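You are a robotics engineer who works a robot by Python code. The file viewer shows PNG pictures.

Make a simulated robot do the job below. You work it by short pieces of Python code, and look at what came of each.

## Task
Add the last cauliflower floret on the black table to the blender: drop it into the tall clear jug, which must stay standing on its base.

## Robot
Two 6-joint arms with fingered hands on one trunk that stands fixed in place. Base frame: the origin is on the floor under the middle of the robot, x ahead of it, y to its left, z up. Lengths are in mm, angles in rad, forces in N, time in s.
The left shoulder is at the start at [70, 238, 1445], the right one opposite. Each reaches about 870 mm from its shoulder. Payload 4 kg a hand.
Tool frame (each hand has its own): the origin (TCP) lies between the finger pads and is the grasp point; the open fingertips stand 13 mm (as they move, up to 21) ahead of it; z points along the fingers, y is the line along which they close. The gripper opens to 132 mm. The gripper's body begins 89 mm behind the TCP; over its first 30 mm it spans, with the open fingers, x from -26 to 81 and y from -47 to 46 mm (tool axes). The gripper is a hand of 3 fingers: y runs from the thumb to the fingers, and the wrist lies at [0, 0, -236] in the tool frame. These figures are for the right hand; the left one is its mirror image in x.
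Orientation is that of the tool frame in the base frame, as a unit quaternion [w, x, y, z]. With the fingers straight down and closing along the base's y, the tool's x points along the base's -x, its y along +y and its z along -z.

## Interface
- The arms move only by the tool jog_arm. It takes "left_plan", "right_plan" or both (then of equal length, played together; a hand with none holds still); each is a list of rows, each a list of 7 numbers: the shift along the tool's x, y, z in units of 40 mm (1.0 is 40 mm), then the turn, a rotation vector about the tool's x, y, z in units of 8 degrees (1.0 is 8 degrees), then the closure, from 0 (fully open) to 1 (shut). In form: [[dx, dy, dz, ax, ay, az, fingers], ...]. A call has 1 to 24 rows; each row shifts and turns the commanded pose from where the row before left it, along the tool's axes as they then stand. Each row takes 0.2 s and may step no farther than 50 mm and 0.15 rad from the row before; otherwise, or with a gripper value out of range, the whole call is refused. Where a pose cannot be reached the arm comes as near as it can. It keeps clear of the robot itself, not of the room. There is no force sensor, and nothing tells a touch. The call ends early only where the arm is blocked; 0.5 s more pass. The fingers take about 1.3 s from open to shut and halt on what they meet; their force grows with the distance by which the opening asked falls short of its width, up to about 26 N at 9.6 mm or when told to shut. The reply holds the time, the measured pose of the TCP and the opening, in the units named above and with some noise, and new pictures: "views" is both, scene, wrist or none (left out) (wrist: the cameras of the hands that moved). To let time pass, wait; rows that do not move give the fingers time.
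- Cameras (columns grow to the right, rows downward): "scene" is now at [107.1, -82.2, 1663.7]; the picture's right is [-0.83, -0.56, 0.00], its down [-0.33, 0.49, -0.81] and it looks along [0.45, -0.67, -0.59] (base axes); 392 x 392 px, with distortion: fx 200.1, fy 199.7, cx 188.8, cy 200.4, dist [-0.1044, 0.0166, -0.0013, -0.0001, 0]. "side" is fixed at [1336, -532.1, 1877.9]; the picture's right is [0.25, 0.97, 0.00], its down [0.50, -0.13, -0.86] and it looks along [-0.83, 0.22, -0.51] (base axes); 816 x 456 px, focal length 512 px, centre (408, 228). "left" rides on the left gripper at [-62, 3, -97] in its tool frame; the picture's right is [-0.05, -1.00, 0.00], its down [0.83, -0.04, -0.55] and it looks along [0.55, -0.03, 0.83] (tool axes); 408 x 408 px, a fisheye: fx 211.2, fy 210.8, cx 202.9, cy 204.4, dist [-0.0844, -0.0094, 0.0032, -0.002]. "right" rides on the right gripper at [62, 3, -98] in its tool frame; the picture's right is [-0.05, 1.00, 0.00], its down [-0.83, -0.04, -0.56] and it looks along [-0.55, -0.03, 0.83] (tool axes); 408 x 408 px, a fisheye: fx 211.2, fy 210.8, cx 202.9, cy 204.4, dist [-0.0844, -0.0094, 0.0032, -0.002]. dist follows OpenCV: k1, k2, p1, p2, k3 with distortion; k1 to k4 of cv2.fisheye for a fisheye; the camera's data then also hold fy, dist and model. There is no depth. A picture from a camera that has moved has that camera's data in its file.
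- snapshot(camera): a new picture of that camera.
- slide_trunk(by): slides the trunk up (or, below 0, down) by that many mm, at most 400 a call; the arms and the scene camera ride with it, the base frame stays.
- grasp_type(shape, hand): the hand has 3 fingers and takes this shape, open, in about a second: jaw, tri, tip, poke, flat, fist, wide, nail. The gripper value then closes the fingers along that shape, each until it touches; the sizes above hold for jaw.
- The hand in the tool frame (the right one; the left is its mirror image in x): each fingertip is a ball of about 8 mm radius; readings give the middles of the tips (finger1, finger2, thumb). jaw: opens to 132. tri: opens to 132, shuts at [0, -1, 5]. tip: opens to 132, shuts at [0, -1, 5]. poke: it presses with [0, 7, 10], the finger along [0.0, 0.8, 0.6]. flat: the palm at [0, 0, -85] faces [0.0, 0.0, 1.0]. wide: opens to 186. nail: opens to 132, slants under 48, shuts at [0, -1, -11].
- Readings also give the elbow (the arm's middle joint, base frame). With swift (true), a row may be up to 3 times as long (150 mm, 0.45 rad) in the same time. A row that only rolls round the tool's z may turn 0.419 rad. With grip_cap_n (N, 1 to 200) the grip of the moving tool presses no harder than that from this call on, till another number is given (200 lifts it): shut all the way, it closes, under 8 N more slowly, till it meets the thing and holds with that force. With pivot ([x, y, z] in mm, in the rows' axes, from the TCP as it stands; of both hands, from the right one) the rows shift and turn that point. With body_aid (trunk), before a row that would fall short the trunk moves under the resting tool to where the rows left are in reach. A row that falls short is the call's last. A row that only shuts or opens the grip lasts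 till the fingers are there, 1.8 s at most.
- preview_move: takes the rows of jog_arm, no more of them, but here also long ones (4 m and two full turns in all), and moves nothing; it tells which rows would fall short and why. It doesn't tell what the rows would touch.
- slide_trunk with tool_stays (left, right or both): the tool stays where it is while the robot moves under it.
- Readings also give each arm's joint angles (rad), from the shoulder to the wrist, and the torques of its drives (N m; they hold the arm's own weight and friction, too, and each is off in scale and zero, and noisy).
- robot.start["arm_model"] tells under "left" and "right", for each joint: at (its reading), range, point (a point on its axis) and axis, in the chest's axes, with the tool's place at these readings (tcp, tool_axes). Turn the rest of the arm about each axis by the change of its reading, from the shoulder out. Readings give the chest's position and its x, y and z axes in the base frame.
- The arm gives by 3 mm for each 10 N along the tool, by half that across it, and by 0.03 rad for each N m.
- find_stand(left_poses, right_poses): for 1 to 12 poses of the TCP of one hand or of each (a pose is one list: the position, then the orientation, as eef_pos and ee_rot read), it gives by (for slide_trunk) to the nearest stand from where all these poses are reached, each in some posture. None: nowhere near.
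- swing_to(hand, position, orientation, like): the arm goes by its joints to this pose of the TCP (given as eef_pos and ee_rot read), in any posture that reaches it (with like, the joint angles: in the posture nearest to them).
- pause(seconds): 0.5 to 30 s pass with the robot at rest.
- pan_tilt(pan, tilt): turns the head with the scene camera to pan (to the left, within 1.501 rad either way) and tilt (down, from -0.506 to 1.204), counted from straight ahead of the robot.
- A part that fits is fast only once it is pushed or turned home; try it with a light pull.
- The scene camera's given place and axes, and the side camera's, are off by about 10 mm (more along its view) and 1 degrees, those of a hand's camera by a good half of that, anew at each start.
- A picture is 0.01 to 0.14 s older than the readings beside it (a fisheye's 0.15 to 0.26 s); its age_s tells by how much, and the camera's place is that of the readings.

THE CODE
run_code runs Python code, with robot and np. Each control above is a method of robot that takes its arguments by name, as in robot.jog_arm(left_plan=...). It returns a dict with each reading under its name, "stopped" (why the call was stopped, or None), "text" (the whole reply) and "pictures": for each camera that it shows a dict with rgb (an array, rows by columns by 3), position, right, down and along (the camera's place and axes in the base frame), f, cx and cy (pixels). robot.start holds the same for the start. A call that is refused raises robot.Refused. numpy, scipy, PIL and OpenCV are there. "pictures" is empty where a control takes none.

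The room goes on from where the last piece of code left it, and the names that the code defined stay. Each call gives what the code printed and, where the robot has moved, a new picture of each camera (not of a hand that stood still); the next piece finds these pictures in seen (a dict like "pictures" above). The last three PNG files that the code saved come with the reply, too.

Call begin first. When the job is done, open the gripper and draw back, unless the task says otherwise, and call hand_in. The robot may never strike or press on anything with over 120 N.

Request:
begin()

```text
The code runs in /workdir/runs/start0.
time: 0.0
left_eef_pos: [323.2, 498.1, 1547.0]
left_ee_rot: [0.0, 0.001, 1.0, 0.0]
left_gripper_width: 131.8
left_shape: jaw
left_fingertips: [[-11.9, 74.2, 5.1], [11.5, 73.5, 4.9], [1.2, -75.3, 4.3]]
left_joint angles: [0.316, 2.327, 0.0, 1.553, -0.82, 1.899, -1.585]
left_joint torques: [2.7, 15.82, -0.9, -3.22, 0.08, -0.02, -0.01]
left_elbow: [27.5, 468.6, 1662.1]
right_eef_pos: [303.3, -392.7, 1546.2]
right_ee_rot: [0.001, 0.0, 1.0, -0.001]
right_gripper_width: 132.0
right_shape: jaw
right_fingertips: [[11.9, 74.1, 5.4], [-12.4, 74.3, 5.1], [0.0, -74.9, 3.9]]
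right_joint angles: [0.391, 2.538, 0.0, 1.813, -0.564, 1.758, 1.71]
right_joint torques: [2.3, 6.52, 0.05, -4.74, -0.02, 0.05, -0.07]
right_elbow: [-1.0, -419.5, 1698.4]
trunk travel left (down, up): [-890.0, 50.0]
chest position: [0.4, 1.1, 1444.7]
chest axes: [[1.0, 0.0, -0.0009], [0.0, 1.0, -0.0003], [0.0009, 0.0003, 1.0]]
head pan, tilt: [-0.979, 0.63]
at 0 s; pictures: scene, right, left, side
```

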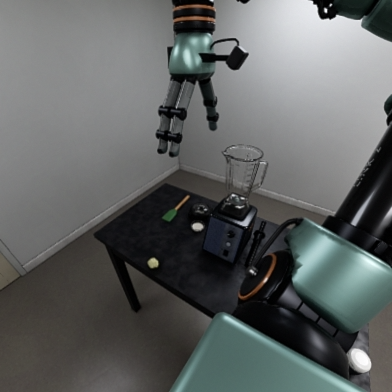

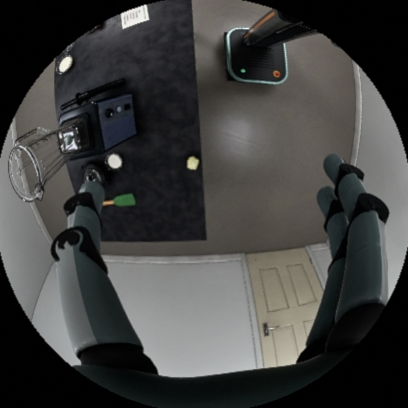

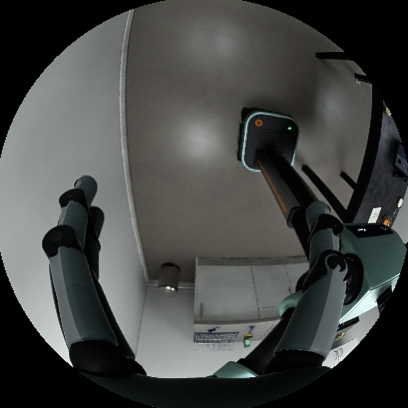

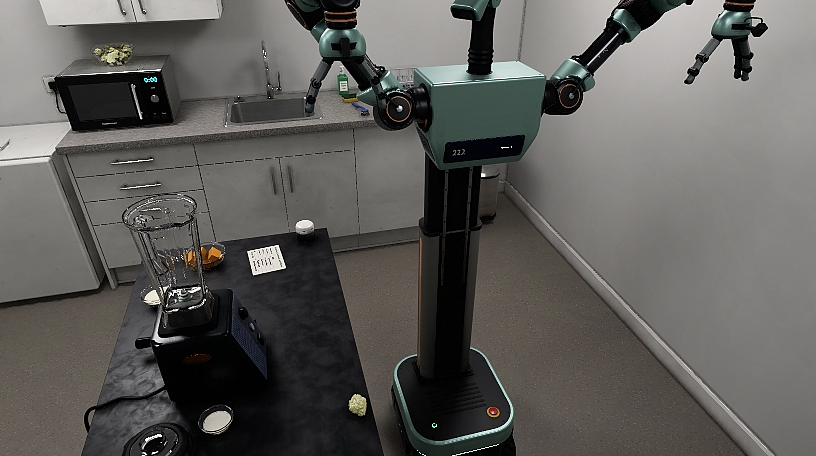

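```python
import cv2, json
from PIL import Image
from scipy.spatial.transform import Rotation as Rot
S=robot.start
print(S.keys())
for k,p in S['pictures'].items():
    print(k,{a:(b if a!='rgb' else b.shape) for a,b in p.items()})
print(S['arm_model'])
def save(p,name,box=None,scale=3):
    im=Image.fromarray(p['rgb'] if isinstance(p,dict) else p)
    if box: im=im.crop(box)
    im=im.resize((int(im.width*scale),int(im.height*scale)),Image.BICUBIC)
    im.save(name)
save(S['pictures']['side'],'a.png',(60,160,460,456),3)
save(S['pictures']['scene'],'b.png',(80,120,320,320),4)
save(S['pictures']['right'],'c.png',(0,0,260,260),4)
```

```text
dict_keys(['stopped', 'text', 'time', 'left_eef_pos', 'left_ee_rot', 'left_gripper_width', 'left_shape', 'left_fingertips', 'left_joint angles', 'left_joint torques', 'left_elbow', 'right_eef_pos', 'right_ee_rot', 'right_gripper_width', 'right_shape', 'right_fingertips', 'right_joint angles', 'right_joint torques', 'right_elbow', 'trunk travel left (down, up)', 'chest position', 'chest axes', 'head pan, tilt', 'pictures', 'arm_model'])
scene {'position': array([ 107.1,  -82.2, 1663.7]), 'right': array([-0.83  , -0.5577,  0.0009]), 'down': array([-0.3294,  0.4889, -0.8078]), 'along': array([ 0.4501, -0.6708, -0.5895]), 'f': 200.1, 'cx': 188.8, 'cy': 200.4, 'fy': 199.7, 'dist': array([-1.044e-01,  1.660e-02, -1.300e-03, -1.000e-04,  0.000e+00]), 'model': 'radial', 'age_s': 0.023, 'rgb': (392, 392, 3)}
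right {'position': array([ 241.1, -389.8, 1644.5]), 'right': array([ 5.180e-02,  9.987e-01, -6.000e-04]), 'down': array([ 0.8299, -0.0427,  0.5563]), 'along': array([ 0.5556, -0.0292, -0.8309]), 'f': 211.2, 'cx': 202.9, 'cy': 204.4, 'fy': 210.8, 'dist': array([-0.0844, -0.0094,  0.0032, -0.002 ]), 'model': 'fisheye', 'age_s': 0.202, 'rgb': (408, 408, 3)}
left {'position': array([ 386.6,  501.5, 1644.3]), 'right': array([ 0.052 , -0.9986, -0.0011]), 'down': array([-0.8305, -0.0438,  0.5553]), 'along': array([-0.5545, -0.0278, -0.8317]), 'f': 211.2, 'cx': 202.9, 'cy': 204.4, 'fy': 210.8, 'dist': array([-0.0844, -0.0094,  0.0032, -0.002 ]), 'model': 'fisheye', 'age_s': 0.214, 'rgb': (408, 408, 3)}
side {'position': array([1336. , -532.1, 1877.9]), 'right': array([0.2537, 0.9673, 0.    ]), 'down': array([ 0.4981, -0.1307, -0.8572]), 'along': array([-0.8292,  0.2175, -0.5149]), 'f': 512.2, 'cx': 408.0, 'cy': 228.0, 'age_s': 0.021, 'rgb': (456, 816, 3)}
{'left': {'at': [0.3159, 2.32565, 0.0, 1.55282, -0.8203, 1.89892, -1.58476], 'range': [[-1.15192, 2.96706], [-0.40143, 2.56563], [0.0, 0.0], [0.03491, 2.51327], [-2.86234, 2.86234], [-2.00713, 2.00713], [-3.00197, 3.00197]], 'point': [[68.6, 167.5, 0.5], [68.6, 237.3, 0.6], [48.1, 307.3, 63.2], [28.7, 470.7, 218.7], [117.3, 493.8, 270.6], [320.3, 496.6, 339.9], [320.3, 496.6, 284.9]], 'axis': [[0.0, -1.0, -0.0003], [0.9502, -0.0001, 0.3115], [0.0, 0.0, 0.0], [0.2269, 0.6854, -0.6919], [-0.9462, -0.0131, -0.3232], [-0.0139, 0.9999, 0.0003], [-0.0009, -0.0003, 1.0]], 'slides': [False, False, False, False, False, False, False], 'tcp': [320.5, 496.7, 103.6], 'tool_axes': [[-1.0, 0.0, -0.0009], [0.0, 1.0, 0.0003], [0.0009, 0.0003, -1.0]]}, 'right': {'at': [0.39113, 2.53701, 0.0, 1.8141, -0.56461, 1.7579, 1.7099], 'range': [[-1.15192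, 2.96706], [-0.40143, 2.56563], [0.0, 0.0], [0.03491, 2.51327], [-2.86234, 2.86234], [-2.00713, 2.00713], [-3.00197, 3.00197]], 'point': [[68.6, -168.3, 0.5], [68.6, -238.1, 0.4], [38.4, -292.7, 73.5], [-4.5, -420.3, 255.5], [91.3, -423.0, 299.3], [299.9, -393.7, 339.6], [300.0, -393.7, 284.6]], 'axis': [[0.0, -1.0, -0.0003], [-0.9241, 0.0001, -0.3821], [0.0, 0.0, 0.0], [-0.2172, 0.8226, 0.5255], [0.9727, 0.1369, 0.1877], [-0.1393, 0.9902, -0.0001], [0.0016, 0.0001, -1.0]], 'slides': [False, False, False, False, False, False, False], 'tcp': [300.3, -393.6, 103.2], 'tool_axes': [[-1.0, -0.0007, -0.0016], [-0.0007, 1.0, 0.0001], [0.0016, 0.0001, -1.0]]}}
at 0 s; pictures: a.png, b.png, c.png
```

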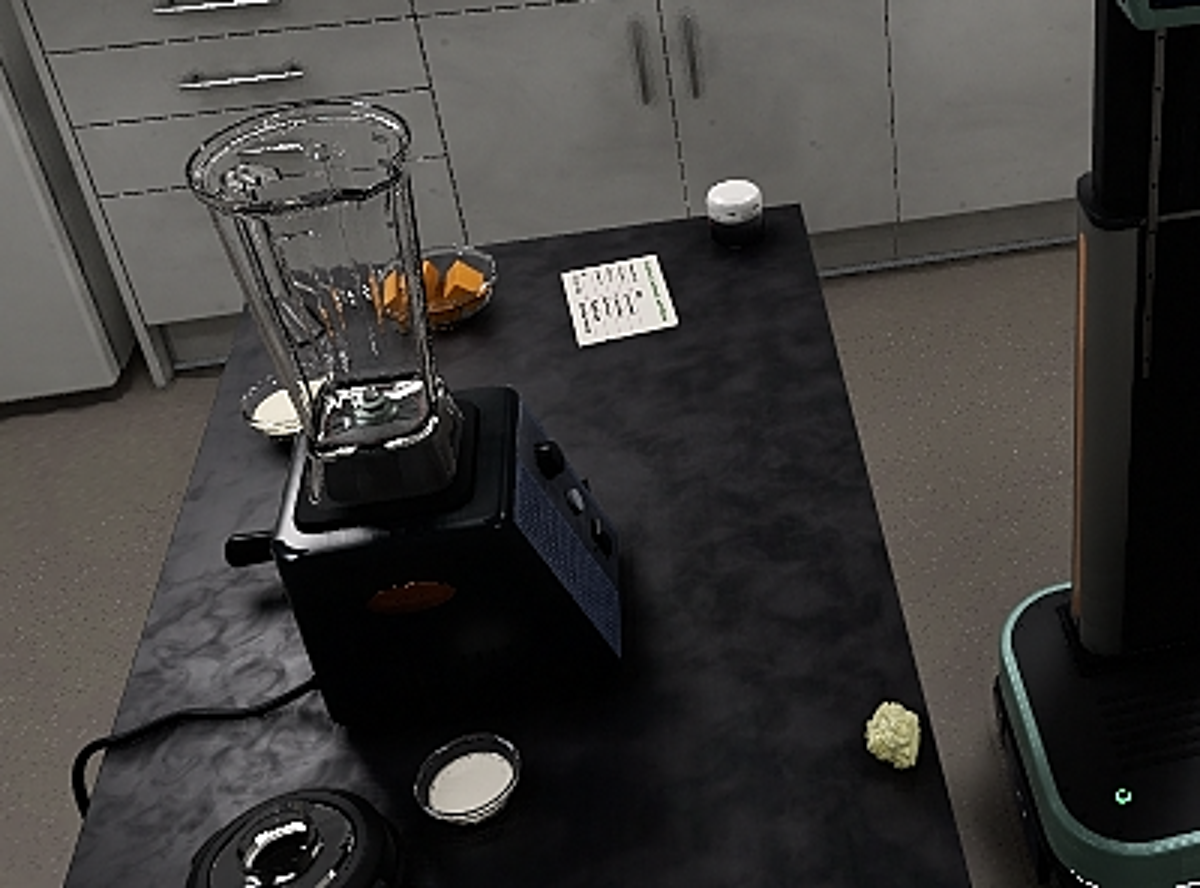

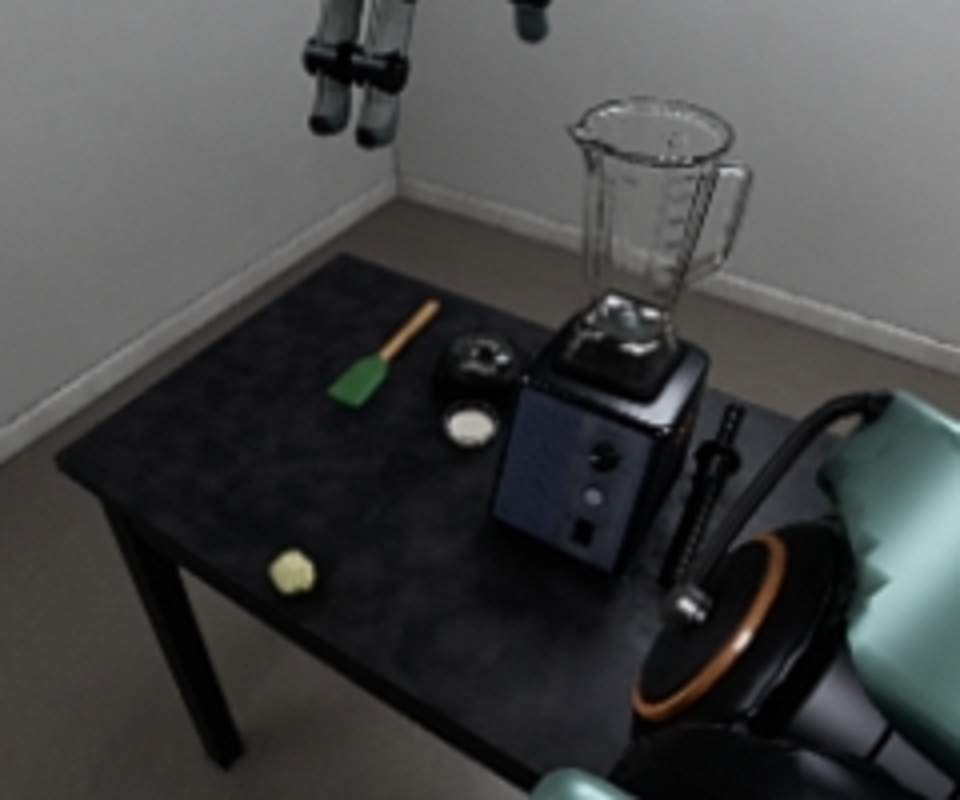

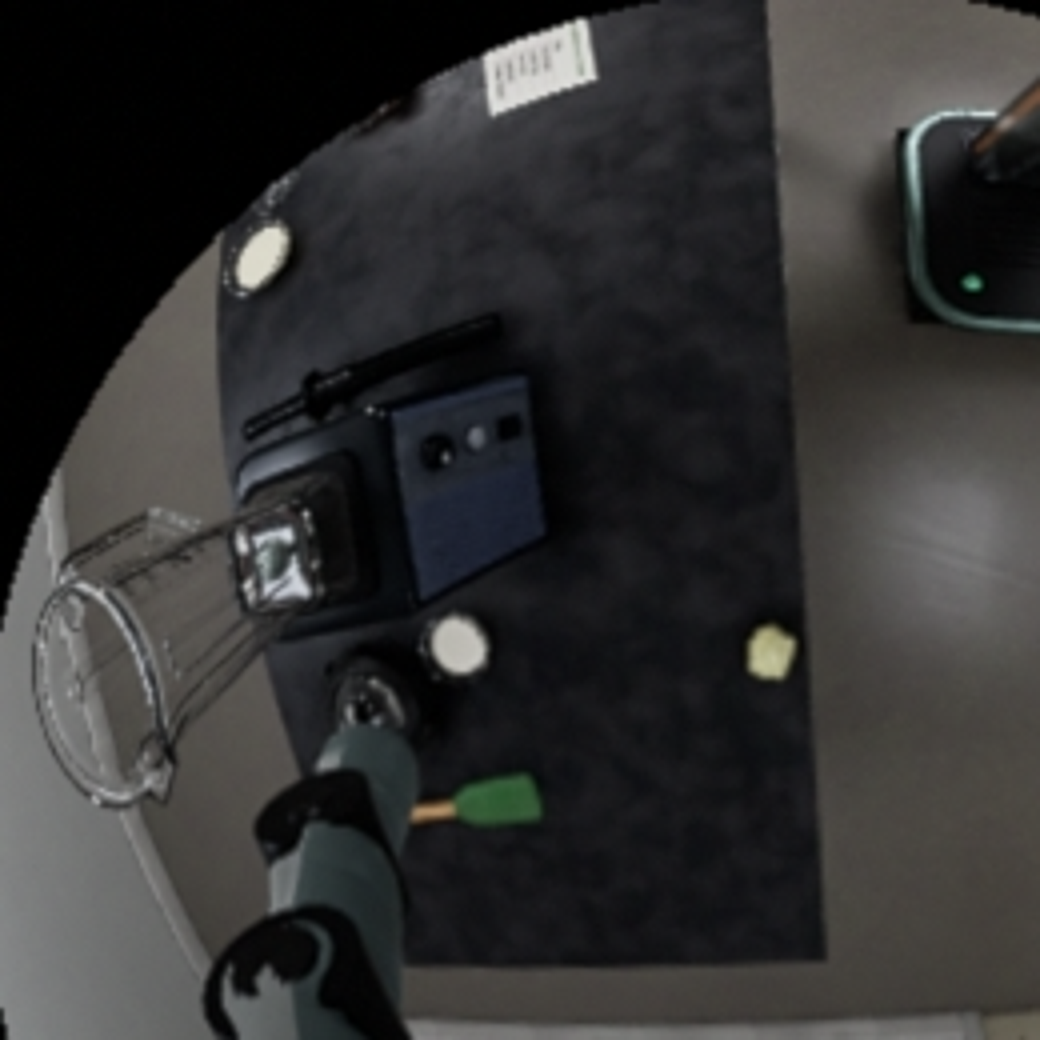

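```python
def ray(p,u,v):
    m=p.get('model')
    fx=p['f']; fy=p.get('fy',fx)
    K=np.array([[fx,0,p['cx']],[0,fy,p['cy']],[0,0,1.]])
    pt=np.array([[[u,v]]],float)
    if m=='fisheye':
        x,y=cv2.fisheye.undistortPoints(pt,K,np.array(p['dist'],float))[0,0]
    elif m=='radial':
        x,y=cv2.undistortPointsIter(pt,K,np.array(p['dist'],float),None,None,(3,100,1e-9))[0,0]
    else:
        x=(u-p['cx'])/fx; y=(v-p['cy'])/fy
    d=x*p['right']+y*p['down']+p['along']
    return np.array(p['position'],float), d/np.linalg.norm(d)
def proj(p,X):
    X=np.atleast_2d(np.array(X,float))
    c=(X-p['position'])@np.array([p['right'],p['down'],p['along']]).T
    fx=p['f']; fy=p.get('fy',fx)
    m=p.get('model')
    if m=='fisheye':
        r=np.hypot(c[:,0],c[:,1]); th=np.arctan2(r,c[:,2]); k=p['dist']
        td=th*(1+k[0]*th**2+k[1]*th**4+k[2]*th**6+k[3]*th**8)
        return np.c_[p['cx']+fx*td*c[:,0]/r,p['cy']+fy*td*c[:,1]/r]
    K=np.array([[fx,0,p['cx']],[0,fy,p['cy']],[0,0,1.]])
    d=np.array(p['dist'],float) if m=='radial' else np.zeros(5)
    return cv2.projectPoints(c,np.zeros(3),np.zeros(3),K,d)[0][:,0]
def tri(obs):
    A=np.zeros((3,3));b=np.zeros(3);rs=[ray(*o) for o in obs]
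    for o,d in rs:
        M=np.eye(3)-np.outer(d,d);A+=M;b+=M@o
    X=np.linalg.solve(A,b)
    return X.round(1),[round(float(np.linalg.norm(np.cross(X-o,d))),1) for o,d in rs]
def onz(p,u,v,z):
    o,d=ray(p,u,v); return (o+d*(z-o[2])/d[2]).round(1)
P0=S['pictures']
print('floret',tri([(P0['side'],357.5,404.5),(P0['scene'],152.8,262.8),(P0['right'],192.5,162.5)]))
print('rim',tri([(P0['side'],159.5,212),(P0['scene'],243.5,152),(P0['right'],24.5,173)]))
print('blade',tri([(P0['side'],184,293),(P0['scene'],236,199),(P0['right'],68,140)]))
print('dish',tri([(P0['side'],216.5,421),(P0['scene'],197,226.5),(P0['right'],114,161)]))
print('corner',tri([(P0['scene'],93.5,234.5),(P0['right'],206,239.5)]))
```

```text
floret (array([ 536.2, -442.2,  928.6]), [0.5, 2.7, 2.9])
rim (array([ 329.3, -787.1, 1368.3]), [3.2, 4.4, 6.8])
blade (array([ 327.1, -784.5, 1156.9]), [4.5, 2.5, 3.3])
dish (array([ 500.2, -751.6,  926.5]), [0.3, 2.8, 2.6])
corner (array([ 953.5, -412.1,  888.9]), [0.9, 0.9])
at 0 s; pictures: none, as the robot has not moved
```

```python
def q2R(q): return Rot.from_quat([q[1],q[2],q[3],q[0]])
def R2q(R):
    x,y,z,w=R.as_quat(); return [float(w),float(x),float(y),float(z)]
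last=S
def pose(r=None):
    r=r or last
    return np.array(r['right_eef_pos'],float),q2R(r['right_ee_rot'])
def rows_to(p0,R0,p1,R1,g,step=35,astep=0.11):
    rv=(R0.inv()*R1).as_rotvec()
    n=int(max(1,np.ceil(np.linalg.norm(p1-p0)/step),np.ceil(np.linalg.norm(rv)/astep)))
    rows=[]
    for i in range(n):
        Ri=R0*Rot.from_rotvec(rv*i/n)
        d=Ri.inv().apply((p1-p0)/n)/40
        rows.append([float(v) for v in d]+[float(v) for v in rv/n/np.radians(8)]+[float(g)])
    return rows
def show(r):
    for k in ['stopped','time','right_eef_pos','right_ee_rot','right_gripper_width','right_fingertips','right_joint angles','right_joint torques','right_elbow','trunk travel left (down, up)']:
        print(k,r.get(k))
Rdown=q2R([0,0,1,0])
def Ryaw(deg): return Rot.from_euler('z',deg,degrees=True)*Rdown
for yaw in [0,-30,-60,-90,30,60]:
    q=R2q(Ryaw(yaw))
    for name,ps in [('floret',[[536,-442,915],[536,-442,1100]]),('jug',[[329,-787,1400],[329,-787,1450]])]:
        r=robot.find_stand(right_poses=[p+q for p in ps])
        print(yaw,name,r['text'][:200])
# rim size
for cam,pts in [('side',[(122.5,218),(196.5,205),(170,193.5),(143,230.5)]),('scene',[(263,154),(241,144.5),(246,160.5),(222.5,152.5)]),('right',[(9,170),(19,145.5),(41,178),(29,201)])]:
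    print(cam,[ (onz(P0[cam],u,v,1368)[:2]-[329,-787]).round() for u,v in pts])
```

```text
0 floret by: 0.0
0 jug by: None
-30 floret by: 0.0
-30 jug by: None
-60 floret by: 0.0
-60 jug by: None
-90 floret by: 0.0
-90 jug by: None
30 floret by: 0.0
30 jug by: None
60 floret by: 0.0
60 jug by: None
side [array([  4., -72.]), array([-17.,  66.]), array([-87.,   6.]), array([ 66., -24.])]
scene [array([-63., -36.]), array([ 44., -82.]), array([-30.,  58.]), array([70., 42.])]
right [array([-26., -69.]), array([-70.,  15.]), array([18., 71.]), array([ 67., -14.])]
at 0 s; pictures: scene, side
```

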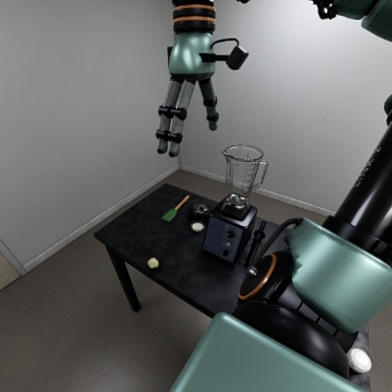

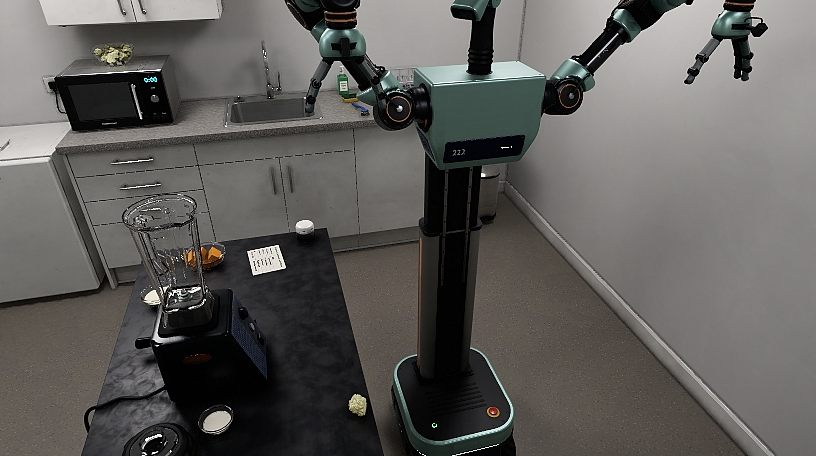

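```python
JUG=np.array([329,-787,1368.])
out=np.array([329-70,-787+238,0.]);out/=np.linalg.norm(out)
def Rlean(yaw,lean):
    ax=np.cross([0,0,-1.],out)
    return Rot.from_rotvec(ax*np.radians(lean))*Ryaw(yaw)
for lean in [10,20,30,45]:
  for yaw in [0,-30,-65]:
    q=R2q(Rlean(yaw,lean))
    r=robot.find_stand(right_poses=[[329,-787,z]+q for z in (1380,1460)])
    print(lean,yaw,r['text'][:100])
p0,R0=pose()
for yaw in [0,-40,-90]:
    rows=rows_to(p0,R0,np.array([536,-442,1100.]),Ryaw(yaw),0)
    print(yaw,len(rows),robot.preview_move(right_plan=rows)['text'])
```

```text
10 0 by: None
10 -30 by: None
10 -65 by: None
20 0 by: None
20 -30 by: None
20 -65 by: None
30 0 by: None
30 -30 by: None
30 -65 by: None
45 0 by: -200.0
45 -30 by: -200.0
45 -65 by: -200.0
0 15 right hand would fall short: row 15 (row 15: joint 2 at its end (1 is at the shoulder); short by 22.0 mm and 0.0 rad; another posture of the arm reaches the last pose; with body_aid the robot looks for a place from which the rows are in reach)
right fingertips at the last pose, as now bent (base frame): [[522.0, -367.0, 1095.0], [546.0, -367.0, 1095.0], [534.0, -516.0, 1096.0]]
-40 15 right hand would fall short: row 15 (row 15: joint 2 at its end (1 is at the shoulder); short by 20.0 mm and 0.035 rad; another posture of the arm reaches the last pose; with body_aid the robot looks for a place from which the rows are in reach)
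right fingertips at the last pose, as now bent (base frame): [[572.0, -378.0, 1095.0], [591.0, -393.0, 1095.0], [486.0, -500.0, 1096.0]]
-90 15 right hand would fall short: row 15 (row 15: joint 2, 6 at its end (1 is at the shoulder); short by 20.0 mm and 0.07 rad; another posture of the arm reaches the last pose; with body_aid the robot looks for a place from which the rows are in reach)
right fingertips at the last pose, as now bent (base frame): [[608.0, -430.0, 1095.0], [608.0, -454.0, 1095.0], [459.0, -442.0, 1097.0]]
at 0 s; pictures: scene, side
```

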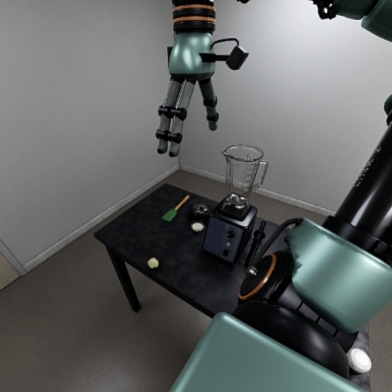

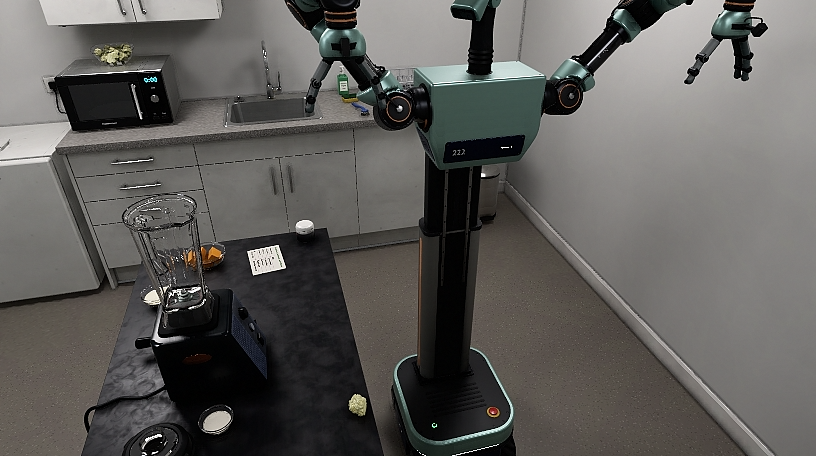

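```python
from scipy.optimize import least_squares
AM=S['arm_model']['right']
at=np.array(AM['at']);rng=np.array(AM['range']);pts=np.array(AM['point']);axs=np.array(AM['axis'])
CH0=np.array(S['chest position']);CA=np.array(S['chest axes']).T
def fk(q,dz=0,full=False):
    R=np.eye(3);t=np.zeros(3);js=[]
    for i in range(7):
        js.append(R@pts[i]+t)
        if i==2: continue
        Ri=Rot.from_rotvec(axs[i]/np.linalg.norm(axs[i])*(q[i]-at[i])).as_matrix()
        t=t+R@(pts[i]-Ri@pts[i]);R=R@Ri
    c=CH0+[0,0,dz]
    p=CA@(R@np.array(AM['tcp'])+t)+c
    Rt=Rot.from_matrix(CA@R@np.array(AM['tool_axes']).T)
    if full: return p,Rt,np.array([CA@j+c for j in js])
    return p,Rt
idx=[0,1,3,4,5,6]
def ik(p,R,q0,dz=0):
    def f(x):
        q=np.zeros(7);q[idx]=x
        pp,RR=fk(q,dz)
        return np.r_[pp-p,300*(RR*R.inv()).as_rotvec()]
    x0=np.clip(np.array(q0)[idx],rng[idx,0]+1e-3,rng[idx,1]-1e-3)
    s=least_squares(f,x0,bounds=(rng[idx,0],rng[idx,1]),max_nfev=60)
    q=np.zeros(7);q[idx]=s.x
    return q,np.linalg.norm(s.fun)
rs=np.random.default_rng(0)
def allik(p,R,dz=0,n=14):
    sols=[]
    for k in range(n):
        q,e=ik(np.array(p,float),R,at if k==0 else rs.uniform(rng[:,0],rng[:,1]+1e-9),dz)
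        if e<1 and not any(np.abs(q-s).max()<0.05 for s in sols): sols.append(q)
    return sols
np.set_printoptions(precision=3,suppress=True,linewidth=160)
print(fk(at,0,True))
for dz in [0,-200]:
  print('dz',dz)
  for name,p,R in [('floret',[536,-442,915],Ryaw(0)),('above',[536,-442,1100],Ryaw(0)),('jug30',[329,-787,1420],Rlean(0,30)),('jug45',[329,-787,1420],Rlean(0,45)),('jug60',[329,-787,1420],Rlean(0,60)),('jug90',[329,-787,1420],Rlean(0,90))]:
    print(name)
    for q in allik(p,R,dz): print('   ',q,fk(q,dz,True)[2][3].round())
```

```text
(array([ 300.793, -392.469, 1547.748]), Rotation.from_matrix(array([[-1.   , -0.001,  0.001],
                            [-0.001,  1.   , -0.   ],
                            [-0.001, -0.   , -1.   ]])), array([[  69.   , -167.2  , 1445.189],
       [  69.   , -237.   , 1445.11 ],
       [  38.866, -291.578, 1518.253],
       [  -3.87 , -419.123, 1700.33 ],
       [  91.969, -421.81 , 1744.045],
       [ 300.606, -392.498, 1784.148],
       [ 300.656, -392.515, 1729.148]]))
dz 0
floret
    [ 0.484  0.406  0.     0.986 -2.784  1.51   1.351] [ 233. -364. 1198.]
    [ 0.484  0.406  0.     0.986  0.358 -1.511 -1.791] [ 233. -364. 1198.]
above
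    [ 0.562  0.542  0.     1.419  0.501 -2.001 -1.656] [ 241. -402. 1229.]
jug30
jug45
jug60
jug90
dz -200
floret
above
jug30
    [-0.016  2.283  0.     0.674 -1.249  1.602  0.766] [ 102. -479. 1454.]
    [-0.016  2.283  0.     0.673  1.893 -1.602 -2.376] [ 102. -479. 1454.]
    [2.148 0.858 0.    0.675 2.538 1.992 0.249] [ 228. -480. 1385.]
jug45
    [ 0.428  2.099  0.     1.203 -1.732  1.529  1.045] [  29. -514. 1405.]
    [ 0.427  2.1    0.     1.202  1.41  -1.529 -2.097] [  29. -514. 1405.]
jug60
jug90
at 0 s; pictures: none, as the robot has not moved
```

```python
def Rdir(az,lean,yaw=0):
    o=np.array([np.cos(np.radians(az)),np.sin(np.radians(az)),0])
    return Rot.from_rotvec(np.cross([0,0,-1.],o)*np.radians(lean))*Ryaw(yaw)
def margin(q): return min(np.min((q-rng[:,0])[idx[:-1]]),np.min((rng[:,1]-q)[idx[:-1]]))
seeds=[[0.5,0.6,0,1.0,0.4,-1.5,-1.8],[1.2,1.2,0,1.0,1.2,-1.5,-1.8],[0.3,2.0,0,1.0,-1.2,1.5,1.0]]
res=[]
import time
t=time.time()
for dz in [50,0,-100]:
  for lean in [0,15,30,45,60]:
    for az in ([0] if lean==0 else [-60,-90,-120,-150]):
      R=Rdir(az,lean)
      got=[]
      for s in seeds:
        q,e=ik(np.array([329,-787,1420.]),R,s,dz)
        if e<1 and not any(np.abs(q-g).max()<0.05 for g in got):
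            got.append(q);print(dz,lean,az,q,round(margin(q),2),fk(q,dz,True)[2][3].round())
print(time.time()-t)
```

```text
50 0 0 [-0.452  2.01   0.     0.53   2.181 -1.681 -2.475] 0.33 [ 155. -527. 1605.]
50 0 0 [-0.451  2.01   0.     0.531 -0.961  1.68   0.668] 0.33 [ 155. -527. 1605.]
50 15 -90 [ 0.724  1.454  0.     1.093  0.856 -1.994 -2.265] 0.01 [ 116. -555. 1487.]
50 15 -90 [ 0.34   1.688  0.     1.092  1.278 -1.79  -2.147] 0.22 [  85. -555. 1541.]
50 15 -90 [ 0.342  1.687  0.     1.093 -1.865  1.79   0.995] 0.22 [  85. -555. 1540.]
50 15 -120 [-0.153  1.946  0.     0.925  1.701 -1.645 -2.191] 0.36 [ 116. -535. 1607.]
50 15 -120 [-0.152  1.945  0.     0.926 -1.441  1.645  0.951] 0.36 [ 116. -535. 1607.]
50 15 -150 [-0.566  2.09   0.     0.595  2.063 -1.678 -2.394] 0.33 [ 180. -515. 1613.]
50 15 -150 [-0.565  2.09   0.     0.596 -1.079  1.678  0.749] 0.33 [ 179. -515. 1613.]
50 30 -120 [-0.084  1.906  0.     1.159  1.39  -1.686 -2.004] 0.32 [ 108. -540. 1598.]
50 30 -120 [-0.084  1.906  0.     1.16  -1.752  1.686  1.138] 0.32 [ 108. -540. 1598.]
50 30 -150 [-0.714  2.17   0.     0.621  1.966 -1.694 -2.331] 0.31 [ 210. -502. 1612.]
50 30 -150 [-0.713  2.17   0.     0.622 -1.175  1.694  0.811] 0.31 [ 210. -502. 1612.]
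50 45 -120 [-0.135  1.898  0.     1.319  1.162 -1.734 -1.854] 0.27 [ 113. -540. 1593.]
50 45 -120 [-0.135  1.898  0.     1.319 -1.98   1.734  1.288] 0.27 [ 112. -541. 1593.]
50 45 -150 [-0.881  2.242  0.     0.612  1.877 -1.725 -2.286] 0.27 [ 242. -488. 1599.]
50 45 -150 [-0.881  2.242  0.     0.613 -1.265  1.725  0.856] 0.27 [ 242. -488. 1599.]
50 60 -120 [-0.274  1.929  0.     1.418  1.    -1.776 -1.71 ] 0.23 [ 128. -537. 1595.]
50 60 -120 [-0.274  1.929  0.     1.418 -2.143  1.776  1.432] 0.23 [ 128. -537. 1595.]
50 60 -150 [ 1.266  0.836  0.     0.561 -0.9   -2.007 -2.779] 0.0 [ 283. -475. 1459.]
50 60 -150 [-1.066  2.304  0.     0.566  1.79  -1.768 -2.264] 0.09 [ 271. -475. 1573.]
50 60 -150 [-1.065  2.304  0.     0.567 -1.352  1.768  0.878] 0.09 [ 271. -475. 1573.]
0 15 -60 [ 0.336  1.801  0.     1.022  1.466 -1.739 -2.189] 0.27 [  73. -549. 1524.]
0 15 -60 [ 0.336  1.8    0.     1.023 -1.676  1.739  0.953] 0.27 [  73. -549. 1524.]
0 15 -90 [ 0.074  1.93   0.     0.975  1.61  -1.684 -2.187] 0.32 [  90. -537. 1560.]
0 15 -90 [ 0.075  1.929  0.     0.976 -1.532  1.684  0.955] 0.32 [  90. -537. 1560.]
0 15 -120 [-0.249  2.066  0.     0.784  1.841 -1.678 -2.287] 0.33 [ 136. -519. 1585.]
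0 15 -120 [-0.249  2.066  0.     0.784 -1.301  1.677  0.855] 0.33 [ 136. -519. 1585.]
0 15 -150 [ 1.987  0.954  0.     0.188 -0.652 -1.962 -2.747] 0.04 [ 227. -498. 1547.]
0 15 -150 [-0.835  2.188  0.     0.187  2.272 -1.826 -2.611] 0.15 [ 226. -498. 1547.]
0 15 -150 [-0.835  2.188  0.     0.188 -0.87   1.826  0.531] 0.15 [ 226. -498. 1547.]
0 30 -120 [-0.138  2.031  0.     1.064  1.515 -1.687 -2.079] 0.32 [ 118. -524. 1582.]
0 30 -120 [-0.138  2.031  0.     1.065 -1.626  1.687  1.063] 0.32 [ 118. -524. 1582.]
0 30 -150 [ 1.756  0.901  0.     0.35  -0.744 -2.007 -2.793] 0.0 [ 259. -488. 1511.]
0 30 -150 [-0.819  2.239  0.     0.37   2.046 -1.792 -2.495] 0.22 [ 234. -489. 1559.]
0 30 -150 [-0.818  2.239  0.     0.372 -1.096  1.791  0.648] 0.22 [ 234. -489. 1559.]
0 45 -120 [-0.14   2.006  0.     1.255  1.256 -1.737 -1.923] 0.27 [ 117. -528. 1575.]
0 45 -120 [-0.139  2.006  0.     1.255 -1.886  1.737  1.219] 0.27 [ 117. -528. 1575.]
0 45 -150 [ 1.59   0.853  0.     0.43  -0.889 -2.007 -2.822] 0.0 [ 279. -478. 1479.]
0 45 -150 [-0.909  2.288  0.     0.438  1.892 -1.801 -2.428] 0.21 [ 254. -479. 1551.]
0 45 -150 [-0.908  2.288  0.     0.439 -1.25   1.8    0.714] 0.21 [ 253. -479. 1551.]
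0 60 -120 [-0.215  1.995  0.     1.382  1.036 -1.801 -1.796] 0.21 [ 126. -529. 1568.]
0 60 -120 [-0.215  1.994  0.     1.383 -2.106  1.801  1.346] 0.21 [ 126. -529. 1567.]
0 60 -150 [ 1.451  0.814  0.     0.465 -1.052 -1.985 -2.835] 0.02 [ 291. -470. 1449.]
0 60 -150 [-1.034  2.328  0.     0.462  1.754 -1.825 -2.384] 0.12 [ 273. -470. 1532.]
0 60 -150 [-1.033  2.328  0.     0.463 -1.388  1.825  0.758] 0.12 [ 273. -470. 1532.]
-100 15 -60 [-0.152  2.163  0.     0.591  2.002 -1.698 -2.422] 0.31 [ 126. -503. 1517.]
-100 15 -60 [-0.152  2.163  0.     0.592 -1.14   1.697  0.72 ] 0.31 [ 126. -503. 1517.]
-100 15 -90 [-0.316  2.217  0.     0.493  2.02  -1.735 -2.469] 0.27 [ 157. -493. 1519.]
-100 15 -90 [-0.315  2.217  0.     0.494 -1.122  1.734  0.674] 0.27 [ 157. -493. 1519.]
-100 30 -60 [ 0.479  1.905  0.     1.16   1.388 -1.686 -2.133] 0.32 [  47. -540. 1452.]
-100 30 -60 [ 0.48   1.905  0.     1.16  -1.754  1.686  1.009] 0.32 [  47. -540. 1452.]
-100 30 -90 [ 0.129  2.085  0.     1.078  1.506 -1.663 -2.13 ] 0.34 [  78. -516. 1505.]
-100 30 -90 [ 0.129  2.085  0.     1.079 -1.636  1.663  1.012] 0.34 [  78. -516. 1505.]
-100 30 -120 [-0.323  2.257  0.     0.713  1.757 -1.725 -2.327] 0.28 [ 162. -485. 1528.]
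-100 30 -120 [-0.323  2.257  0.     0.714 -1.385  1.724  0.816] 0.28 [ 162. -485. 1528.]
-100 45 -90 [ 0.427  1.857  0.     1.415  0.99  -1.785 -2.019] 0.22 [  59. -544. 1440.]
-100 45 -90 [ 0.428  1.856  0.     1.415 -2.152  1.785  1.123] 0.22 [  59. -545. 1440.]
-100 45 -120 [-0.216  2.224  0.     1.023  1.451 -1.726 -2.118] 0.28 [ 140. -491. 1529.]
-100 45 -120 [-0.216  2.224  0.     1.023 -1.691  1.726  1.024] 0.28 [ 140. -492. 1529.]
-100 60 -120 [ 1.181  0.958  0.     1.224 -0.729 -2.007 -2.935] 0.0 [ 251. -499. 1303.]
-100 60 -120 [-0.2    2.182  0.     1.226  1.176 -1.783 -1.973] 0.22 [ 135. -499. 1520.]
-100 60 -120 [-0.2    2.182  0.     1.226 -1.966  1.782  1.168] 0.22 [ 135. -499. 1519.]
6.318474292755127
at 0 s; pictures: none, as the robot has not moved
```

```python
for dz in [-300,-400,-500]:
  for lean,az in [(0,0),(8,45),(8,70),(12,45),(12,70),(16,45),(16,70),(16,90)]:
      R=Rdir(az,lean)
      q,e=ik(np.array([536,-442,915.]),R,[-0.3,2.4,0,1.4,-0.6,1.7,1.6],dz)
      print(dz,lean,az,q,round(e,1),round(margin(q),2),fk(q,dz,True)[2][3].round())
```

```text
-300 0 0 [-0.735  2.566  0.     1.483 -0.535  0.909  1.509] 1.0 0.0 [ 271. -412. 1325.]
-300 8 45 [-0.674  2.458  0.     1.536 -0.53   0.832  1.456] 0.0 0.11 [ 247. -439. 1321.]
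-300 8 70 [-0.719  2.48   0.     1.463 -0.439  0.908  1.386] 0.0 0.09 [ 258. -434. 1316.]
-300 12 45 [-0.644  2.397  0.     1.56  -0.53   0.798  1.426] 0.0 0.17 [ 234. -454. 1316.]
-300 12 70 [-0.714  2.437  0.     1.451 -0.388  0.913  1.322] 0.0 0.13 [ 251. -445. 1310.]
-300 16 45 [-0.614  2.334  0.     1.58  -0.531  0.768  1.394] 0.0 0.23 [ 221. -469. 1309.]
-300 16 70 [-0.712  2.396  0.     1.436 -0.334  0.922  1.256] 0.0 0.17 [ 246. -454. 1304.]
-300 16 90 [-0.799  2.459  0.     1.318 -0.242  1.055  1.212] 0.0 0.11 [ 268. -439. 1297.]
-400 0 0 [-0.54   2.566  0.     1.449 -0.529  1.122  1.492] 8.4 0.0 [ 233. -412. 1260.]
-400 8 45 [-0.494  2.494  0.     1.482 -0.502  1.059  1.458] 0.0 0.07 [ 216. -430. 1256.]
-400 8 70 [-0.543  2.513  0.     1.408 -0.431  1.132  1.405] 0.0 0.05 [ 229. -425. 1252.]
-400 12 45 [-0.458  2.437  0.     1.508 -0.506  1.025  1.443] 0.0 0.13 [ 204. -445. 1251.]
-400 12 70 [-0.536  2.471  0.     1.398 -0.393  1.134  1.363] 0.0 0.09 [ 223. -436. 1246.]
-400 16 45 [-0.423  2.376  0.     1.533 -0.513  0.994  1.429] 0.0 0.19 [ 191. -459. 1244.]
-400 16 70 [-0.53   2.43   0.     1.387 -0.354  1.139  1.321] 0.0 0.14 [ 217. -446. 1239.]
-400 16 90 [-0.625  2.487  0.     1.266 -0.272  1.265  1.277] 0.0 0.08 [ 242. -432. 1234.]
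-500 0 0 [-0.387  2.566  0.     1.358 -0.499  1.324  1.443] 28.8 0.0 [ 198. -412. 1183.]
-500 8 45 [-0.392  2.566  0.     1.333 -0.418  1.293  1.412] 3.5 0.0 [ 199. -412. 1182.]
-500 8 70 [-0.434  2.566  0.     1.269 -0.374  1.361  1.377] 7.3 0.0 [ 209. -412. 1176.]
-500 12 45 [-0.367  2.531  0.     1.352 -0.402  1.261  1.401] 0.0 0.03 [ 191. -421. 1180.]
-500 12 70 [-0.45   2.554  0.     1.234 -0.32   1.377  1.346] 0.0 0.01 [ 212. -415. 1172.]
-500 16 45 [-0.331  2.481  0.     1.382 -0.399  1.224  1.393] 0.0 0.08 [ 179. -434. 1175.]
-500 16 70 [-0.444  2.517  0.     1.227 -0.283  1.378  1.32 ] 0.0 0.05 [ 208. -424. 1167.]
-500 16 90 [-0.547  2.56   0.     1.093 -0.223  1.511  1.287] 0.0 0.01 [ 234. -413. 1158.]
at 0 s; pictures: none, as the robot has not moved
```

```python
cmdp,cmdR=pose()
def check(p1,R1,n=8):
    p0,R0=cmdp,cmdR
    q=np.array(last['right_joint angles']);dz=last['chest position'][2]-CH0[2]
    rv=(R0.inv()*R1).as_rotvec()
    for s in np.linspace(0,1,n+1)[1:]:
        q,e=ik(p0+(np.array(p1)-p0)*s,R0*Rot.from_rotvec(rv*s),q,dz)
        print(round(s,2),q,round(e,1),round(margin(q),2),fk(q,dz,True)[2][3].round())
def move(p1,R1,g,step=30,astep=0.1,**kw):
    global last,cmdp,cmdR
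    p1=np.array(p1,float)
    rows=rows_to(cmdp,cmdR,p1,R1,g,step,astep)
    pv=robot.preview_move(right_plan=rows)['text']
    if 'short' in pv:
        print('NOT MOVED',pv);return None
    last=robot.jog_arm(right_plan=rows,**kw)
    if last['stopped']: 
        cmdp,cmdR=pose();print('STOPPED',last['text'])
    else: cmdp,cmdR=p1,R1
    return last
def trunk(by,**kw):
    global last,cmdp
    z0=last['chest position'][2]
    last=robot.slide_trunk(by=by,**kw)
    if 'tool_stays' not in kw: cmdp=cmdp+[0,0,last['chest position'][2]-z0]
    return last
Rg=Rdir(45,10)
check([515,-460,1390],Rg)
print(robot.preview_move(right_plan=rows_to(cmdp,cmdR,np.array([515,-460,1390.]),Rg,0))['text'])
r=move([515,-460,1390],Rg,0)
if r: show(r)
```

```text
0.12 [ 0.321  2.492  0.     1.803 -0.606  1.685  1.713] 0.0 0.07 [  17. -431. 1697.]
0.25 [ 0.25   2.456  0.     1.782 -0.638  1.62   1.706] 0.0 0.11 [  37. -440. 1693.]
0.38 [ 0.172  2.43   0.     1.751 -0.66   1.553  1.688] 0.0 0.14 [  57. -446. 1689.]
0.5 [ 0.087  2.415  0.     1.709 -0.669  1.486  1.66 ] 0.0 0.15 [  78. -450. 1686.]
0.62 [-0.006  2.41   0.     1.657 -0.661  1.419  1.621] 0.0 0.16 [ 100. -451. 1683.]
0.75 [-0.106  2.414  0.     1.595 -0.636  1.353  1.571] 0.0 0.15 [ 124. -450. 1680.]
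0.88 [-0.212  2.427  0.     1.521 -0.593  1.293  1.512] 0.0 0.14 [ 149. -447. 1675.]
1.0 [-0.325  2.445  0.     1.435 -0.531  1.242  1.443] 0.0 0.12 [ 176. -443. 1669.]
every row is in reach
right fingertips at the last pose, as now bent (base frame): [[501.0, -386.0, 1394.0], [525.0, -386.0, 1397.0], [514.0, -534.0, 1377.0]]
stopped None
time 3.2
right_eef_pos [513.4, -460.4, 1390.4]
right_ee_rot [0.06, -0.002, 0.996, 0.064]
right_gripper_width 132.0
right_fingertips [[11.9, 74.1, 5.4], [-12.4, 74.3, 5.1], [0.0, -74.9, 3.9]]
right_joint angles [-0.305, 2.436, 0.0, 1.45, -0.541, 1.248, 1.45]
right_joint torques [10.83, 8.46, 0.04, -4.36, 0.0, -0.05, -0.02]
right_elbow [172.0, -444.2, 1668.9]
trunk travel left (down, up) [-890.0, 50.0]
at 3 s; pictures: scene, right, side
```

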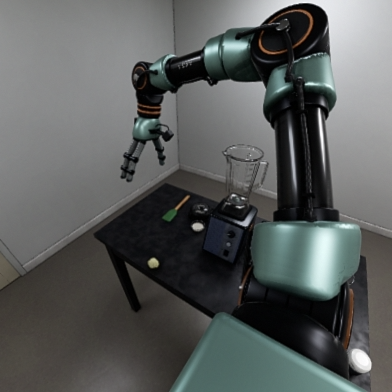

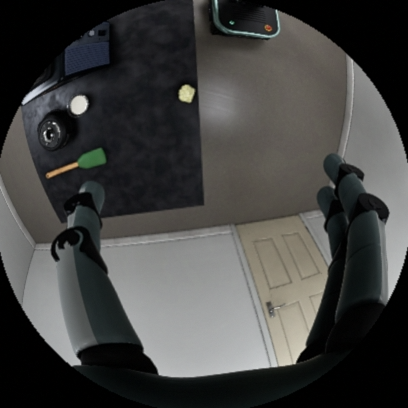

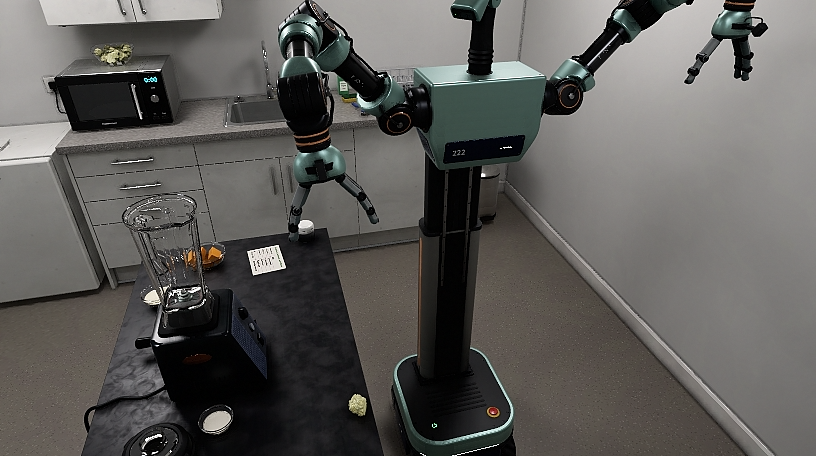

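```python
P1=dict(seen)
r=trunk(-280);show(r);print(cmdp,r['chest position'])
P2={c:robot.snapshot(camera=c)['pictures'][c] for c in ['right','scene','side']}
def crop(p,X,name,half=40,scale=8):
    u,v=proj(p,X)[0];u0,v0=int(u-half),int(v-half)
    save(p,name,(u0,v0,u0+2*half,v0+2*half),scale);print(name,'origin',u0,v0,'scale',scale,'proj',u,v)
FL=np.array([536.2,-442.2,928.6])
crop(P2['right'],FL,'a.png');crop(P2['scene'],FL,'b.png',25,12);crop(P2['side'],FL,'c.png',25,12)
```

```text
stopped None
time 7.2
right_eef_pos [513.7, -458.5, 1110.9]
right_ee_rot [0.06, -0.002, 0.996, 0.063]
right_gripper_width 132.0
right_fingertips [[11.9, 74.1, 5.4], [-12.4, 74.3, 5.1], [0.0, -74.9, 3.9]]
right_joint angles [-0.307, 2.435, 0.0, 1.452, -0.543, 1.244, 1.45]
right_joint torques [10.04, 8.58, 0.1, -4.39, 0.02, -0.14, -0.02]
right_elbow [174.6, -445.9, 1392.9]
trunk travel left (down, up) [-610.0, 330.0]
[ 515.  -460.  1112.5] [2.6, 0.3, 1166.5]
a.png origin 158 88 scale 8 proj 198.80044051936605 128.02799404708426
b.png origin 119 190 scale 12 proj 144.7858924260814 215.1091301697761
c.png origin 332 379 scale 12 proj 357.3069188370015 404.45877506668603
at 7 s; pictures: scene, right, left, side, a.png, b.png, c.png
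```

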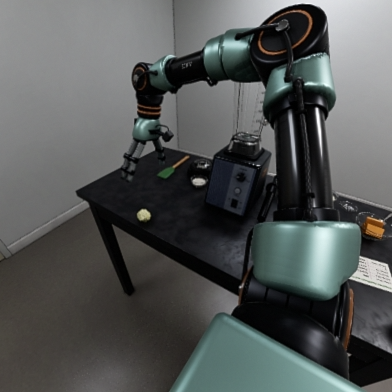

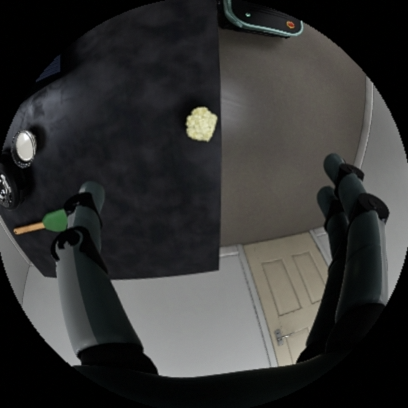

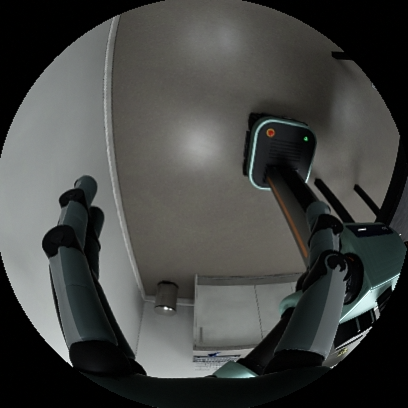

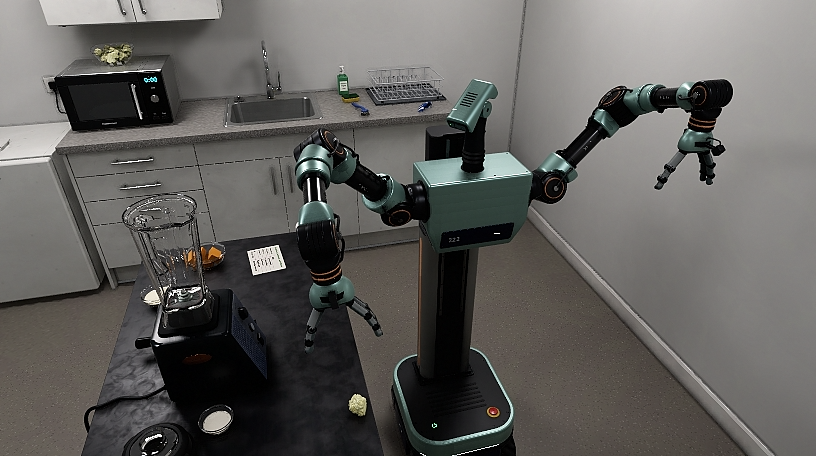

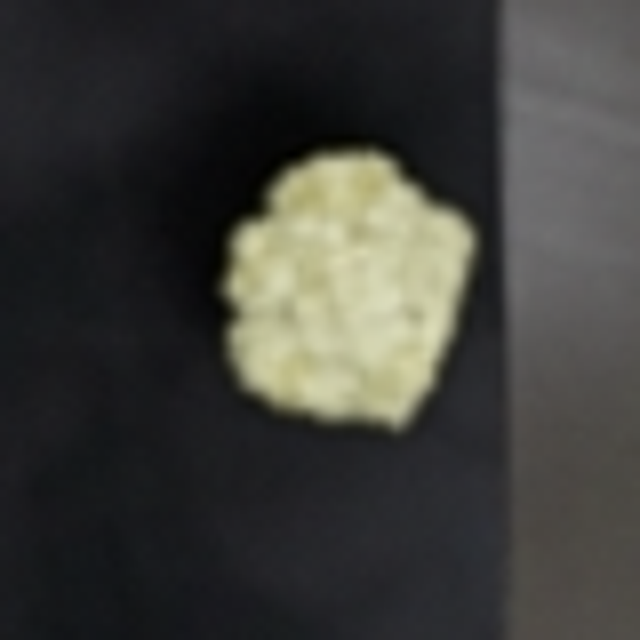

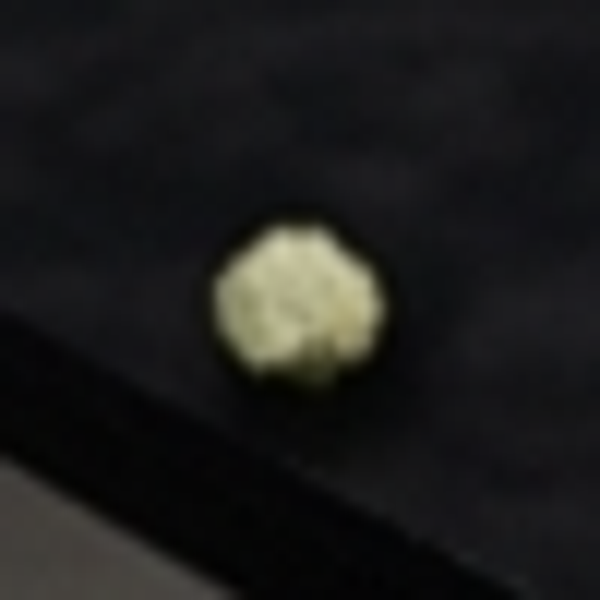

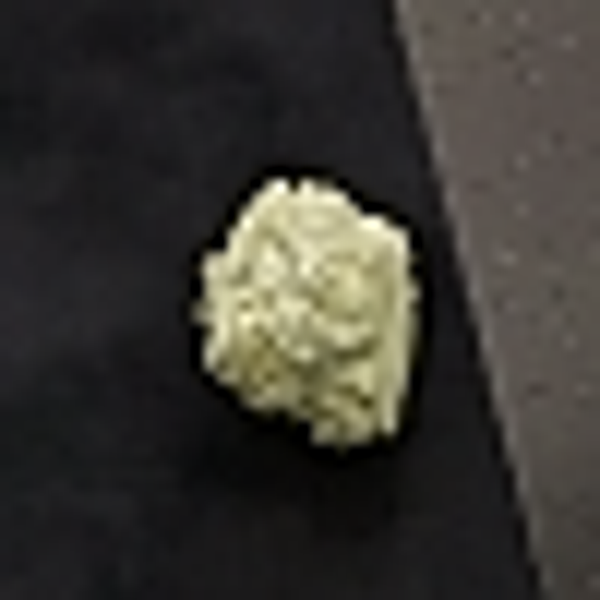

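```python
def blob(p,X,half=60):
    u,v=proj(p,X)[0]
    im=p['rgb'].astype(int)
    m=((im[...,0]>95)&(im[...,1]>95)&(im[...,1]-im[...,2]>10)&(im[...,0]-im[...,1]<14)&(im[...,0]-im[...,1]>-14)).astype(np.uint8)
    m=cv2.morphologyEx(m,cv2.MORPH_CLOSE,np.ones((3,3),np.uint8))
    n,lab,st,ce=cv2.connectedComponentsWithStats(m)
    best=max([i for i in range(1,n) if np.hypot(*(ce[i]-[u,v]))<half],key=lambda i:st[i,4])
    c=max(cv2.findContours((lab==best).astype(np.uint8),cv2.RETR_EXTERNAL,cv2.CHAIN_APPROX_NONE)[0],key=len)
    M=cv2.moments(c)
    return M['m10']/M['m00'],M['m01']/M['m00'],c[:,0]
def snap(c='right'): return robot.snapshot(camera=c)['pictures'][c]
check([470,-470,1010],Rg,3)
r=move([470,-470,1010],Rg,0); V1=snap()
check([530,-455,1000],Rg,3)
r=move([530,-455,1000],Rg,0); V2=snap(); show(r)
views=[P0['right'],P1['right'],P2['right'],V1,V2]
obs=[(p,)+blob(p,FL)[:2] for p in views]
print([o[1:] for o in obs])
print('hand',tri(obs),tri(obs[2:]))
o2=[(p,)+blob(p,FL,15)[:2] for p in [P0['side'],P0['scene'],P2['scene']]]
print('all',tri(obs+o2))
crop(V1,FL,'a.png',60,6);crop(V2,FL,'b.png',60,6)
```

```text
0.33 [-0.288  2.35   0.     1.543 -0.65   1.184  1.507] 0.0 0.22 [ 162. -465. 1374.]
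0.67 [-0.255  2.238  0.     1.637 -0.79   1.148  1.58 ] 0.0 0.33 [ 148. -489. 1351.]
1.0 [-0.22   2.105  0.     1.716 -0.953  1.142  1.66 ] 0.0 0.46 [ 134. -513. 1320.]
0.33 [-0.333  2.223  0.     1.656 -0.813  1.058  1.587] 0.0 0.34 [ 161. -492. 1341.]
0.67 [-0.429  2.319  0.     1.591 -0.686  1.007  1.518] 0.0 0.25 [ 187. -472. 1353.]
1.0 [-0.515  2.4    0.     1.521 -0.569  0.979  1.454] 0.0 0.17 [ 211. -453. 1358.]
stopped None
time 9.7
right_eef_pos [527.8, -454.0, 998.2]
right_ee_rot [0.06, -0.002, 0.996, 0.063]
right_gripper_width 132.0
right_fingertips [[11.9, 74.1, 5.4], [-12.4, 74.3, 5.1], [0.0, -74.9, 3.9]]
right_joint angles [-0.499, 2.388, 0.0, 1.541, -0.588, 0.979, 1.464]
right_joint torques [12.05, 8.06, -0.01, -3.83, -0.01, -0.14, -0.01]
right_elbow [208.9, -456.4, 1356.4]
trunk travel left (down, up) [-610.0, 330.0]
[(192.07482993197277, 162.81632653061226), (186.1424870466321, 93.29274611398964), (200.8963306808134, 123.85389036251105), (225.8871938980329, 196.71202997457513), (212.00293255131965, 149.35532746823068)]
hand (array([ 527.8, -440.9,  937.8]), [4.2, 2.3, 1.1, 2.8, 2.6]) (array([ 527.3, -439. ,  935.7]), [0.9, 0.6, 0.4])
all (array([ 533.5, -440.2,  931.2]), [4.7, 3.5, 4.1, 3.6, 4.6, 3.8, 5.3, 6.4])
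a.png origin 160 139 scale 6 proj 220.6640169196568 199.52716924268344
b.png origin 146 95 scale 6 proj 206.78995449620865 155.83012104810254
at 10 s; pictures: scene, right, side, a.png, b.png
```

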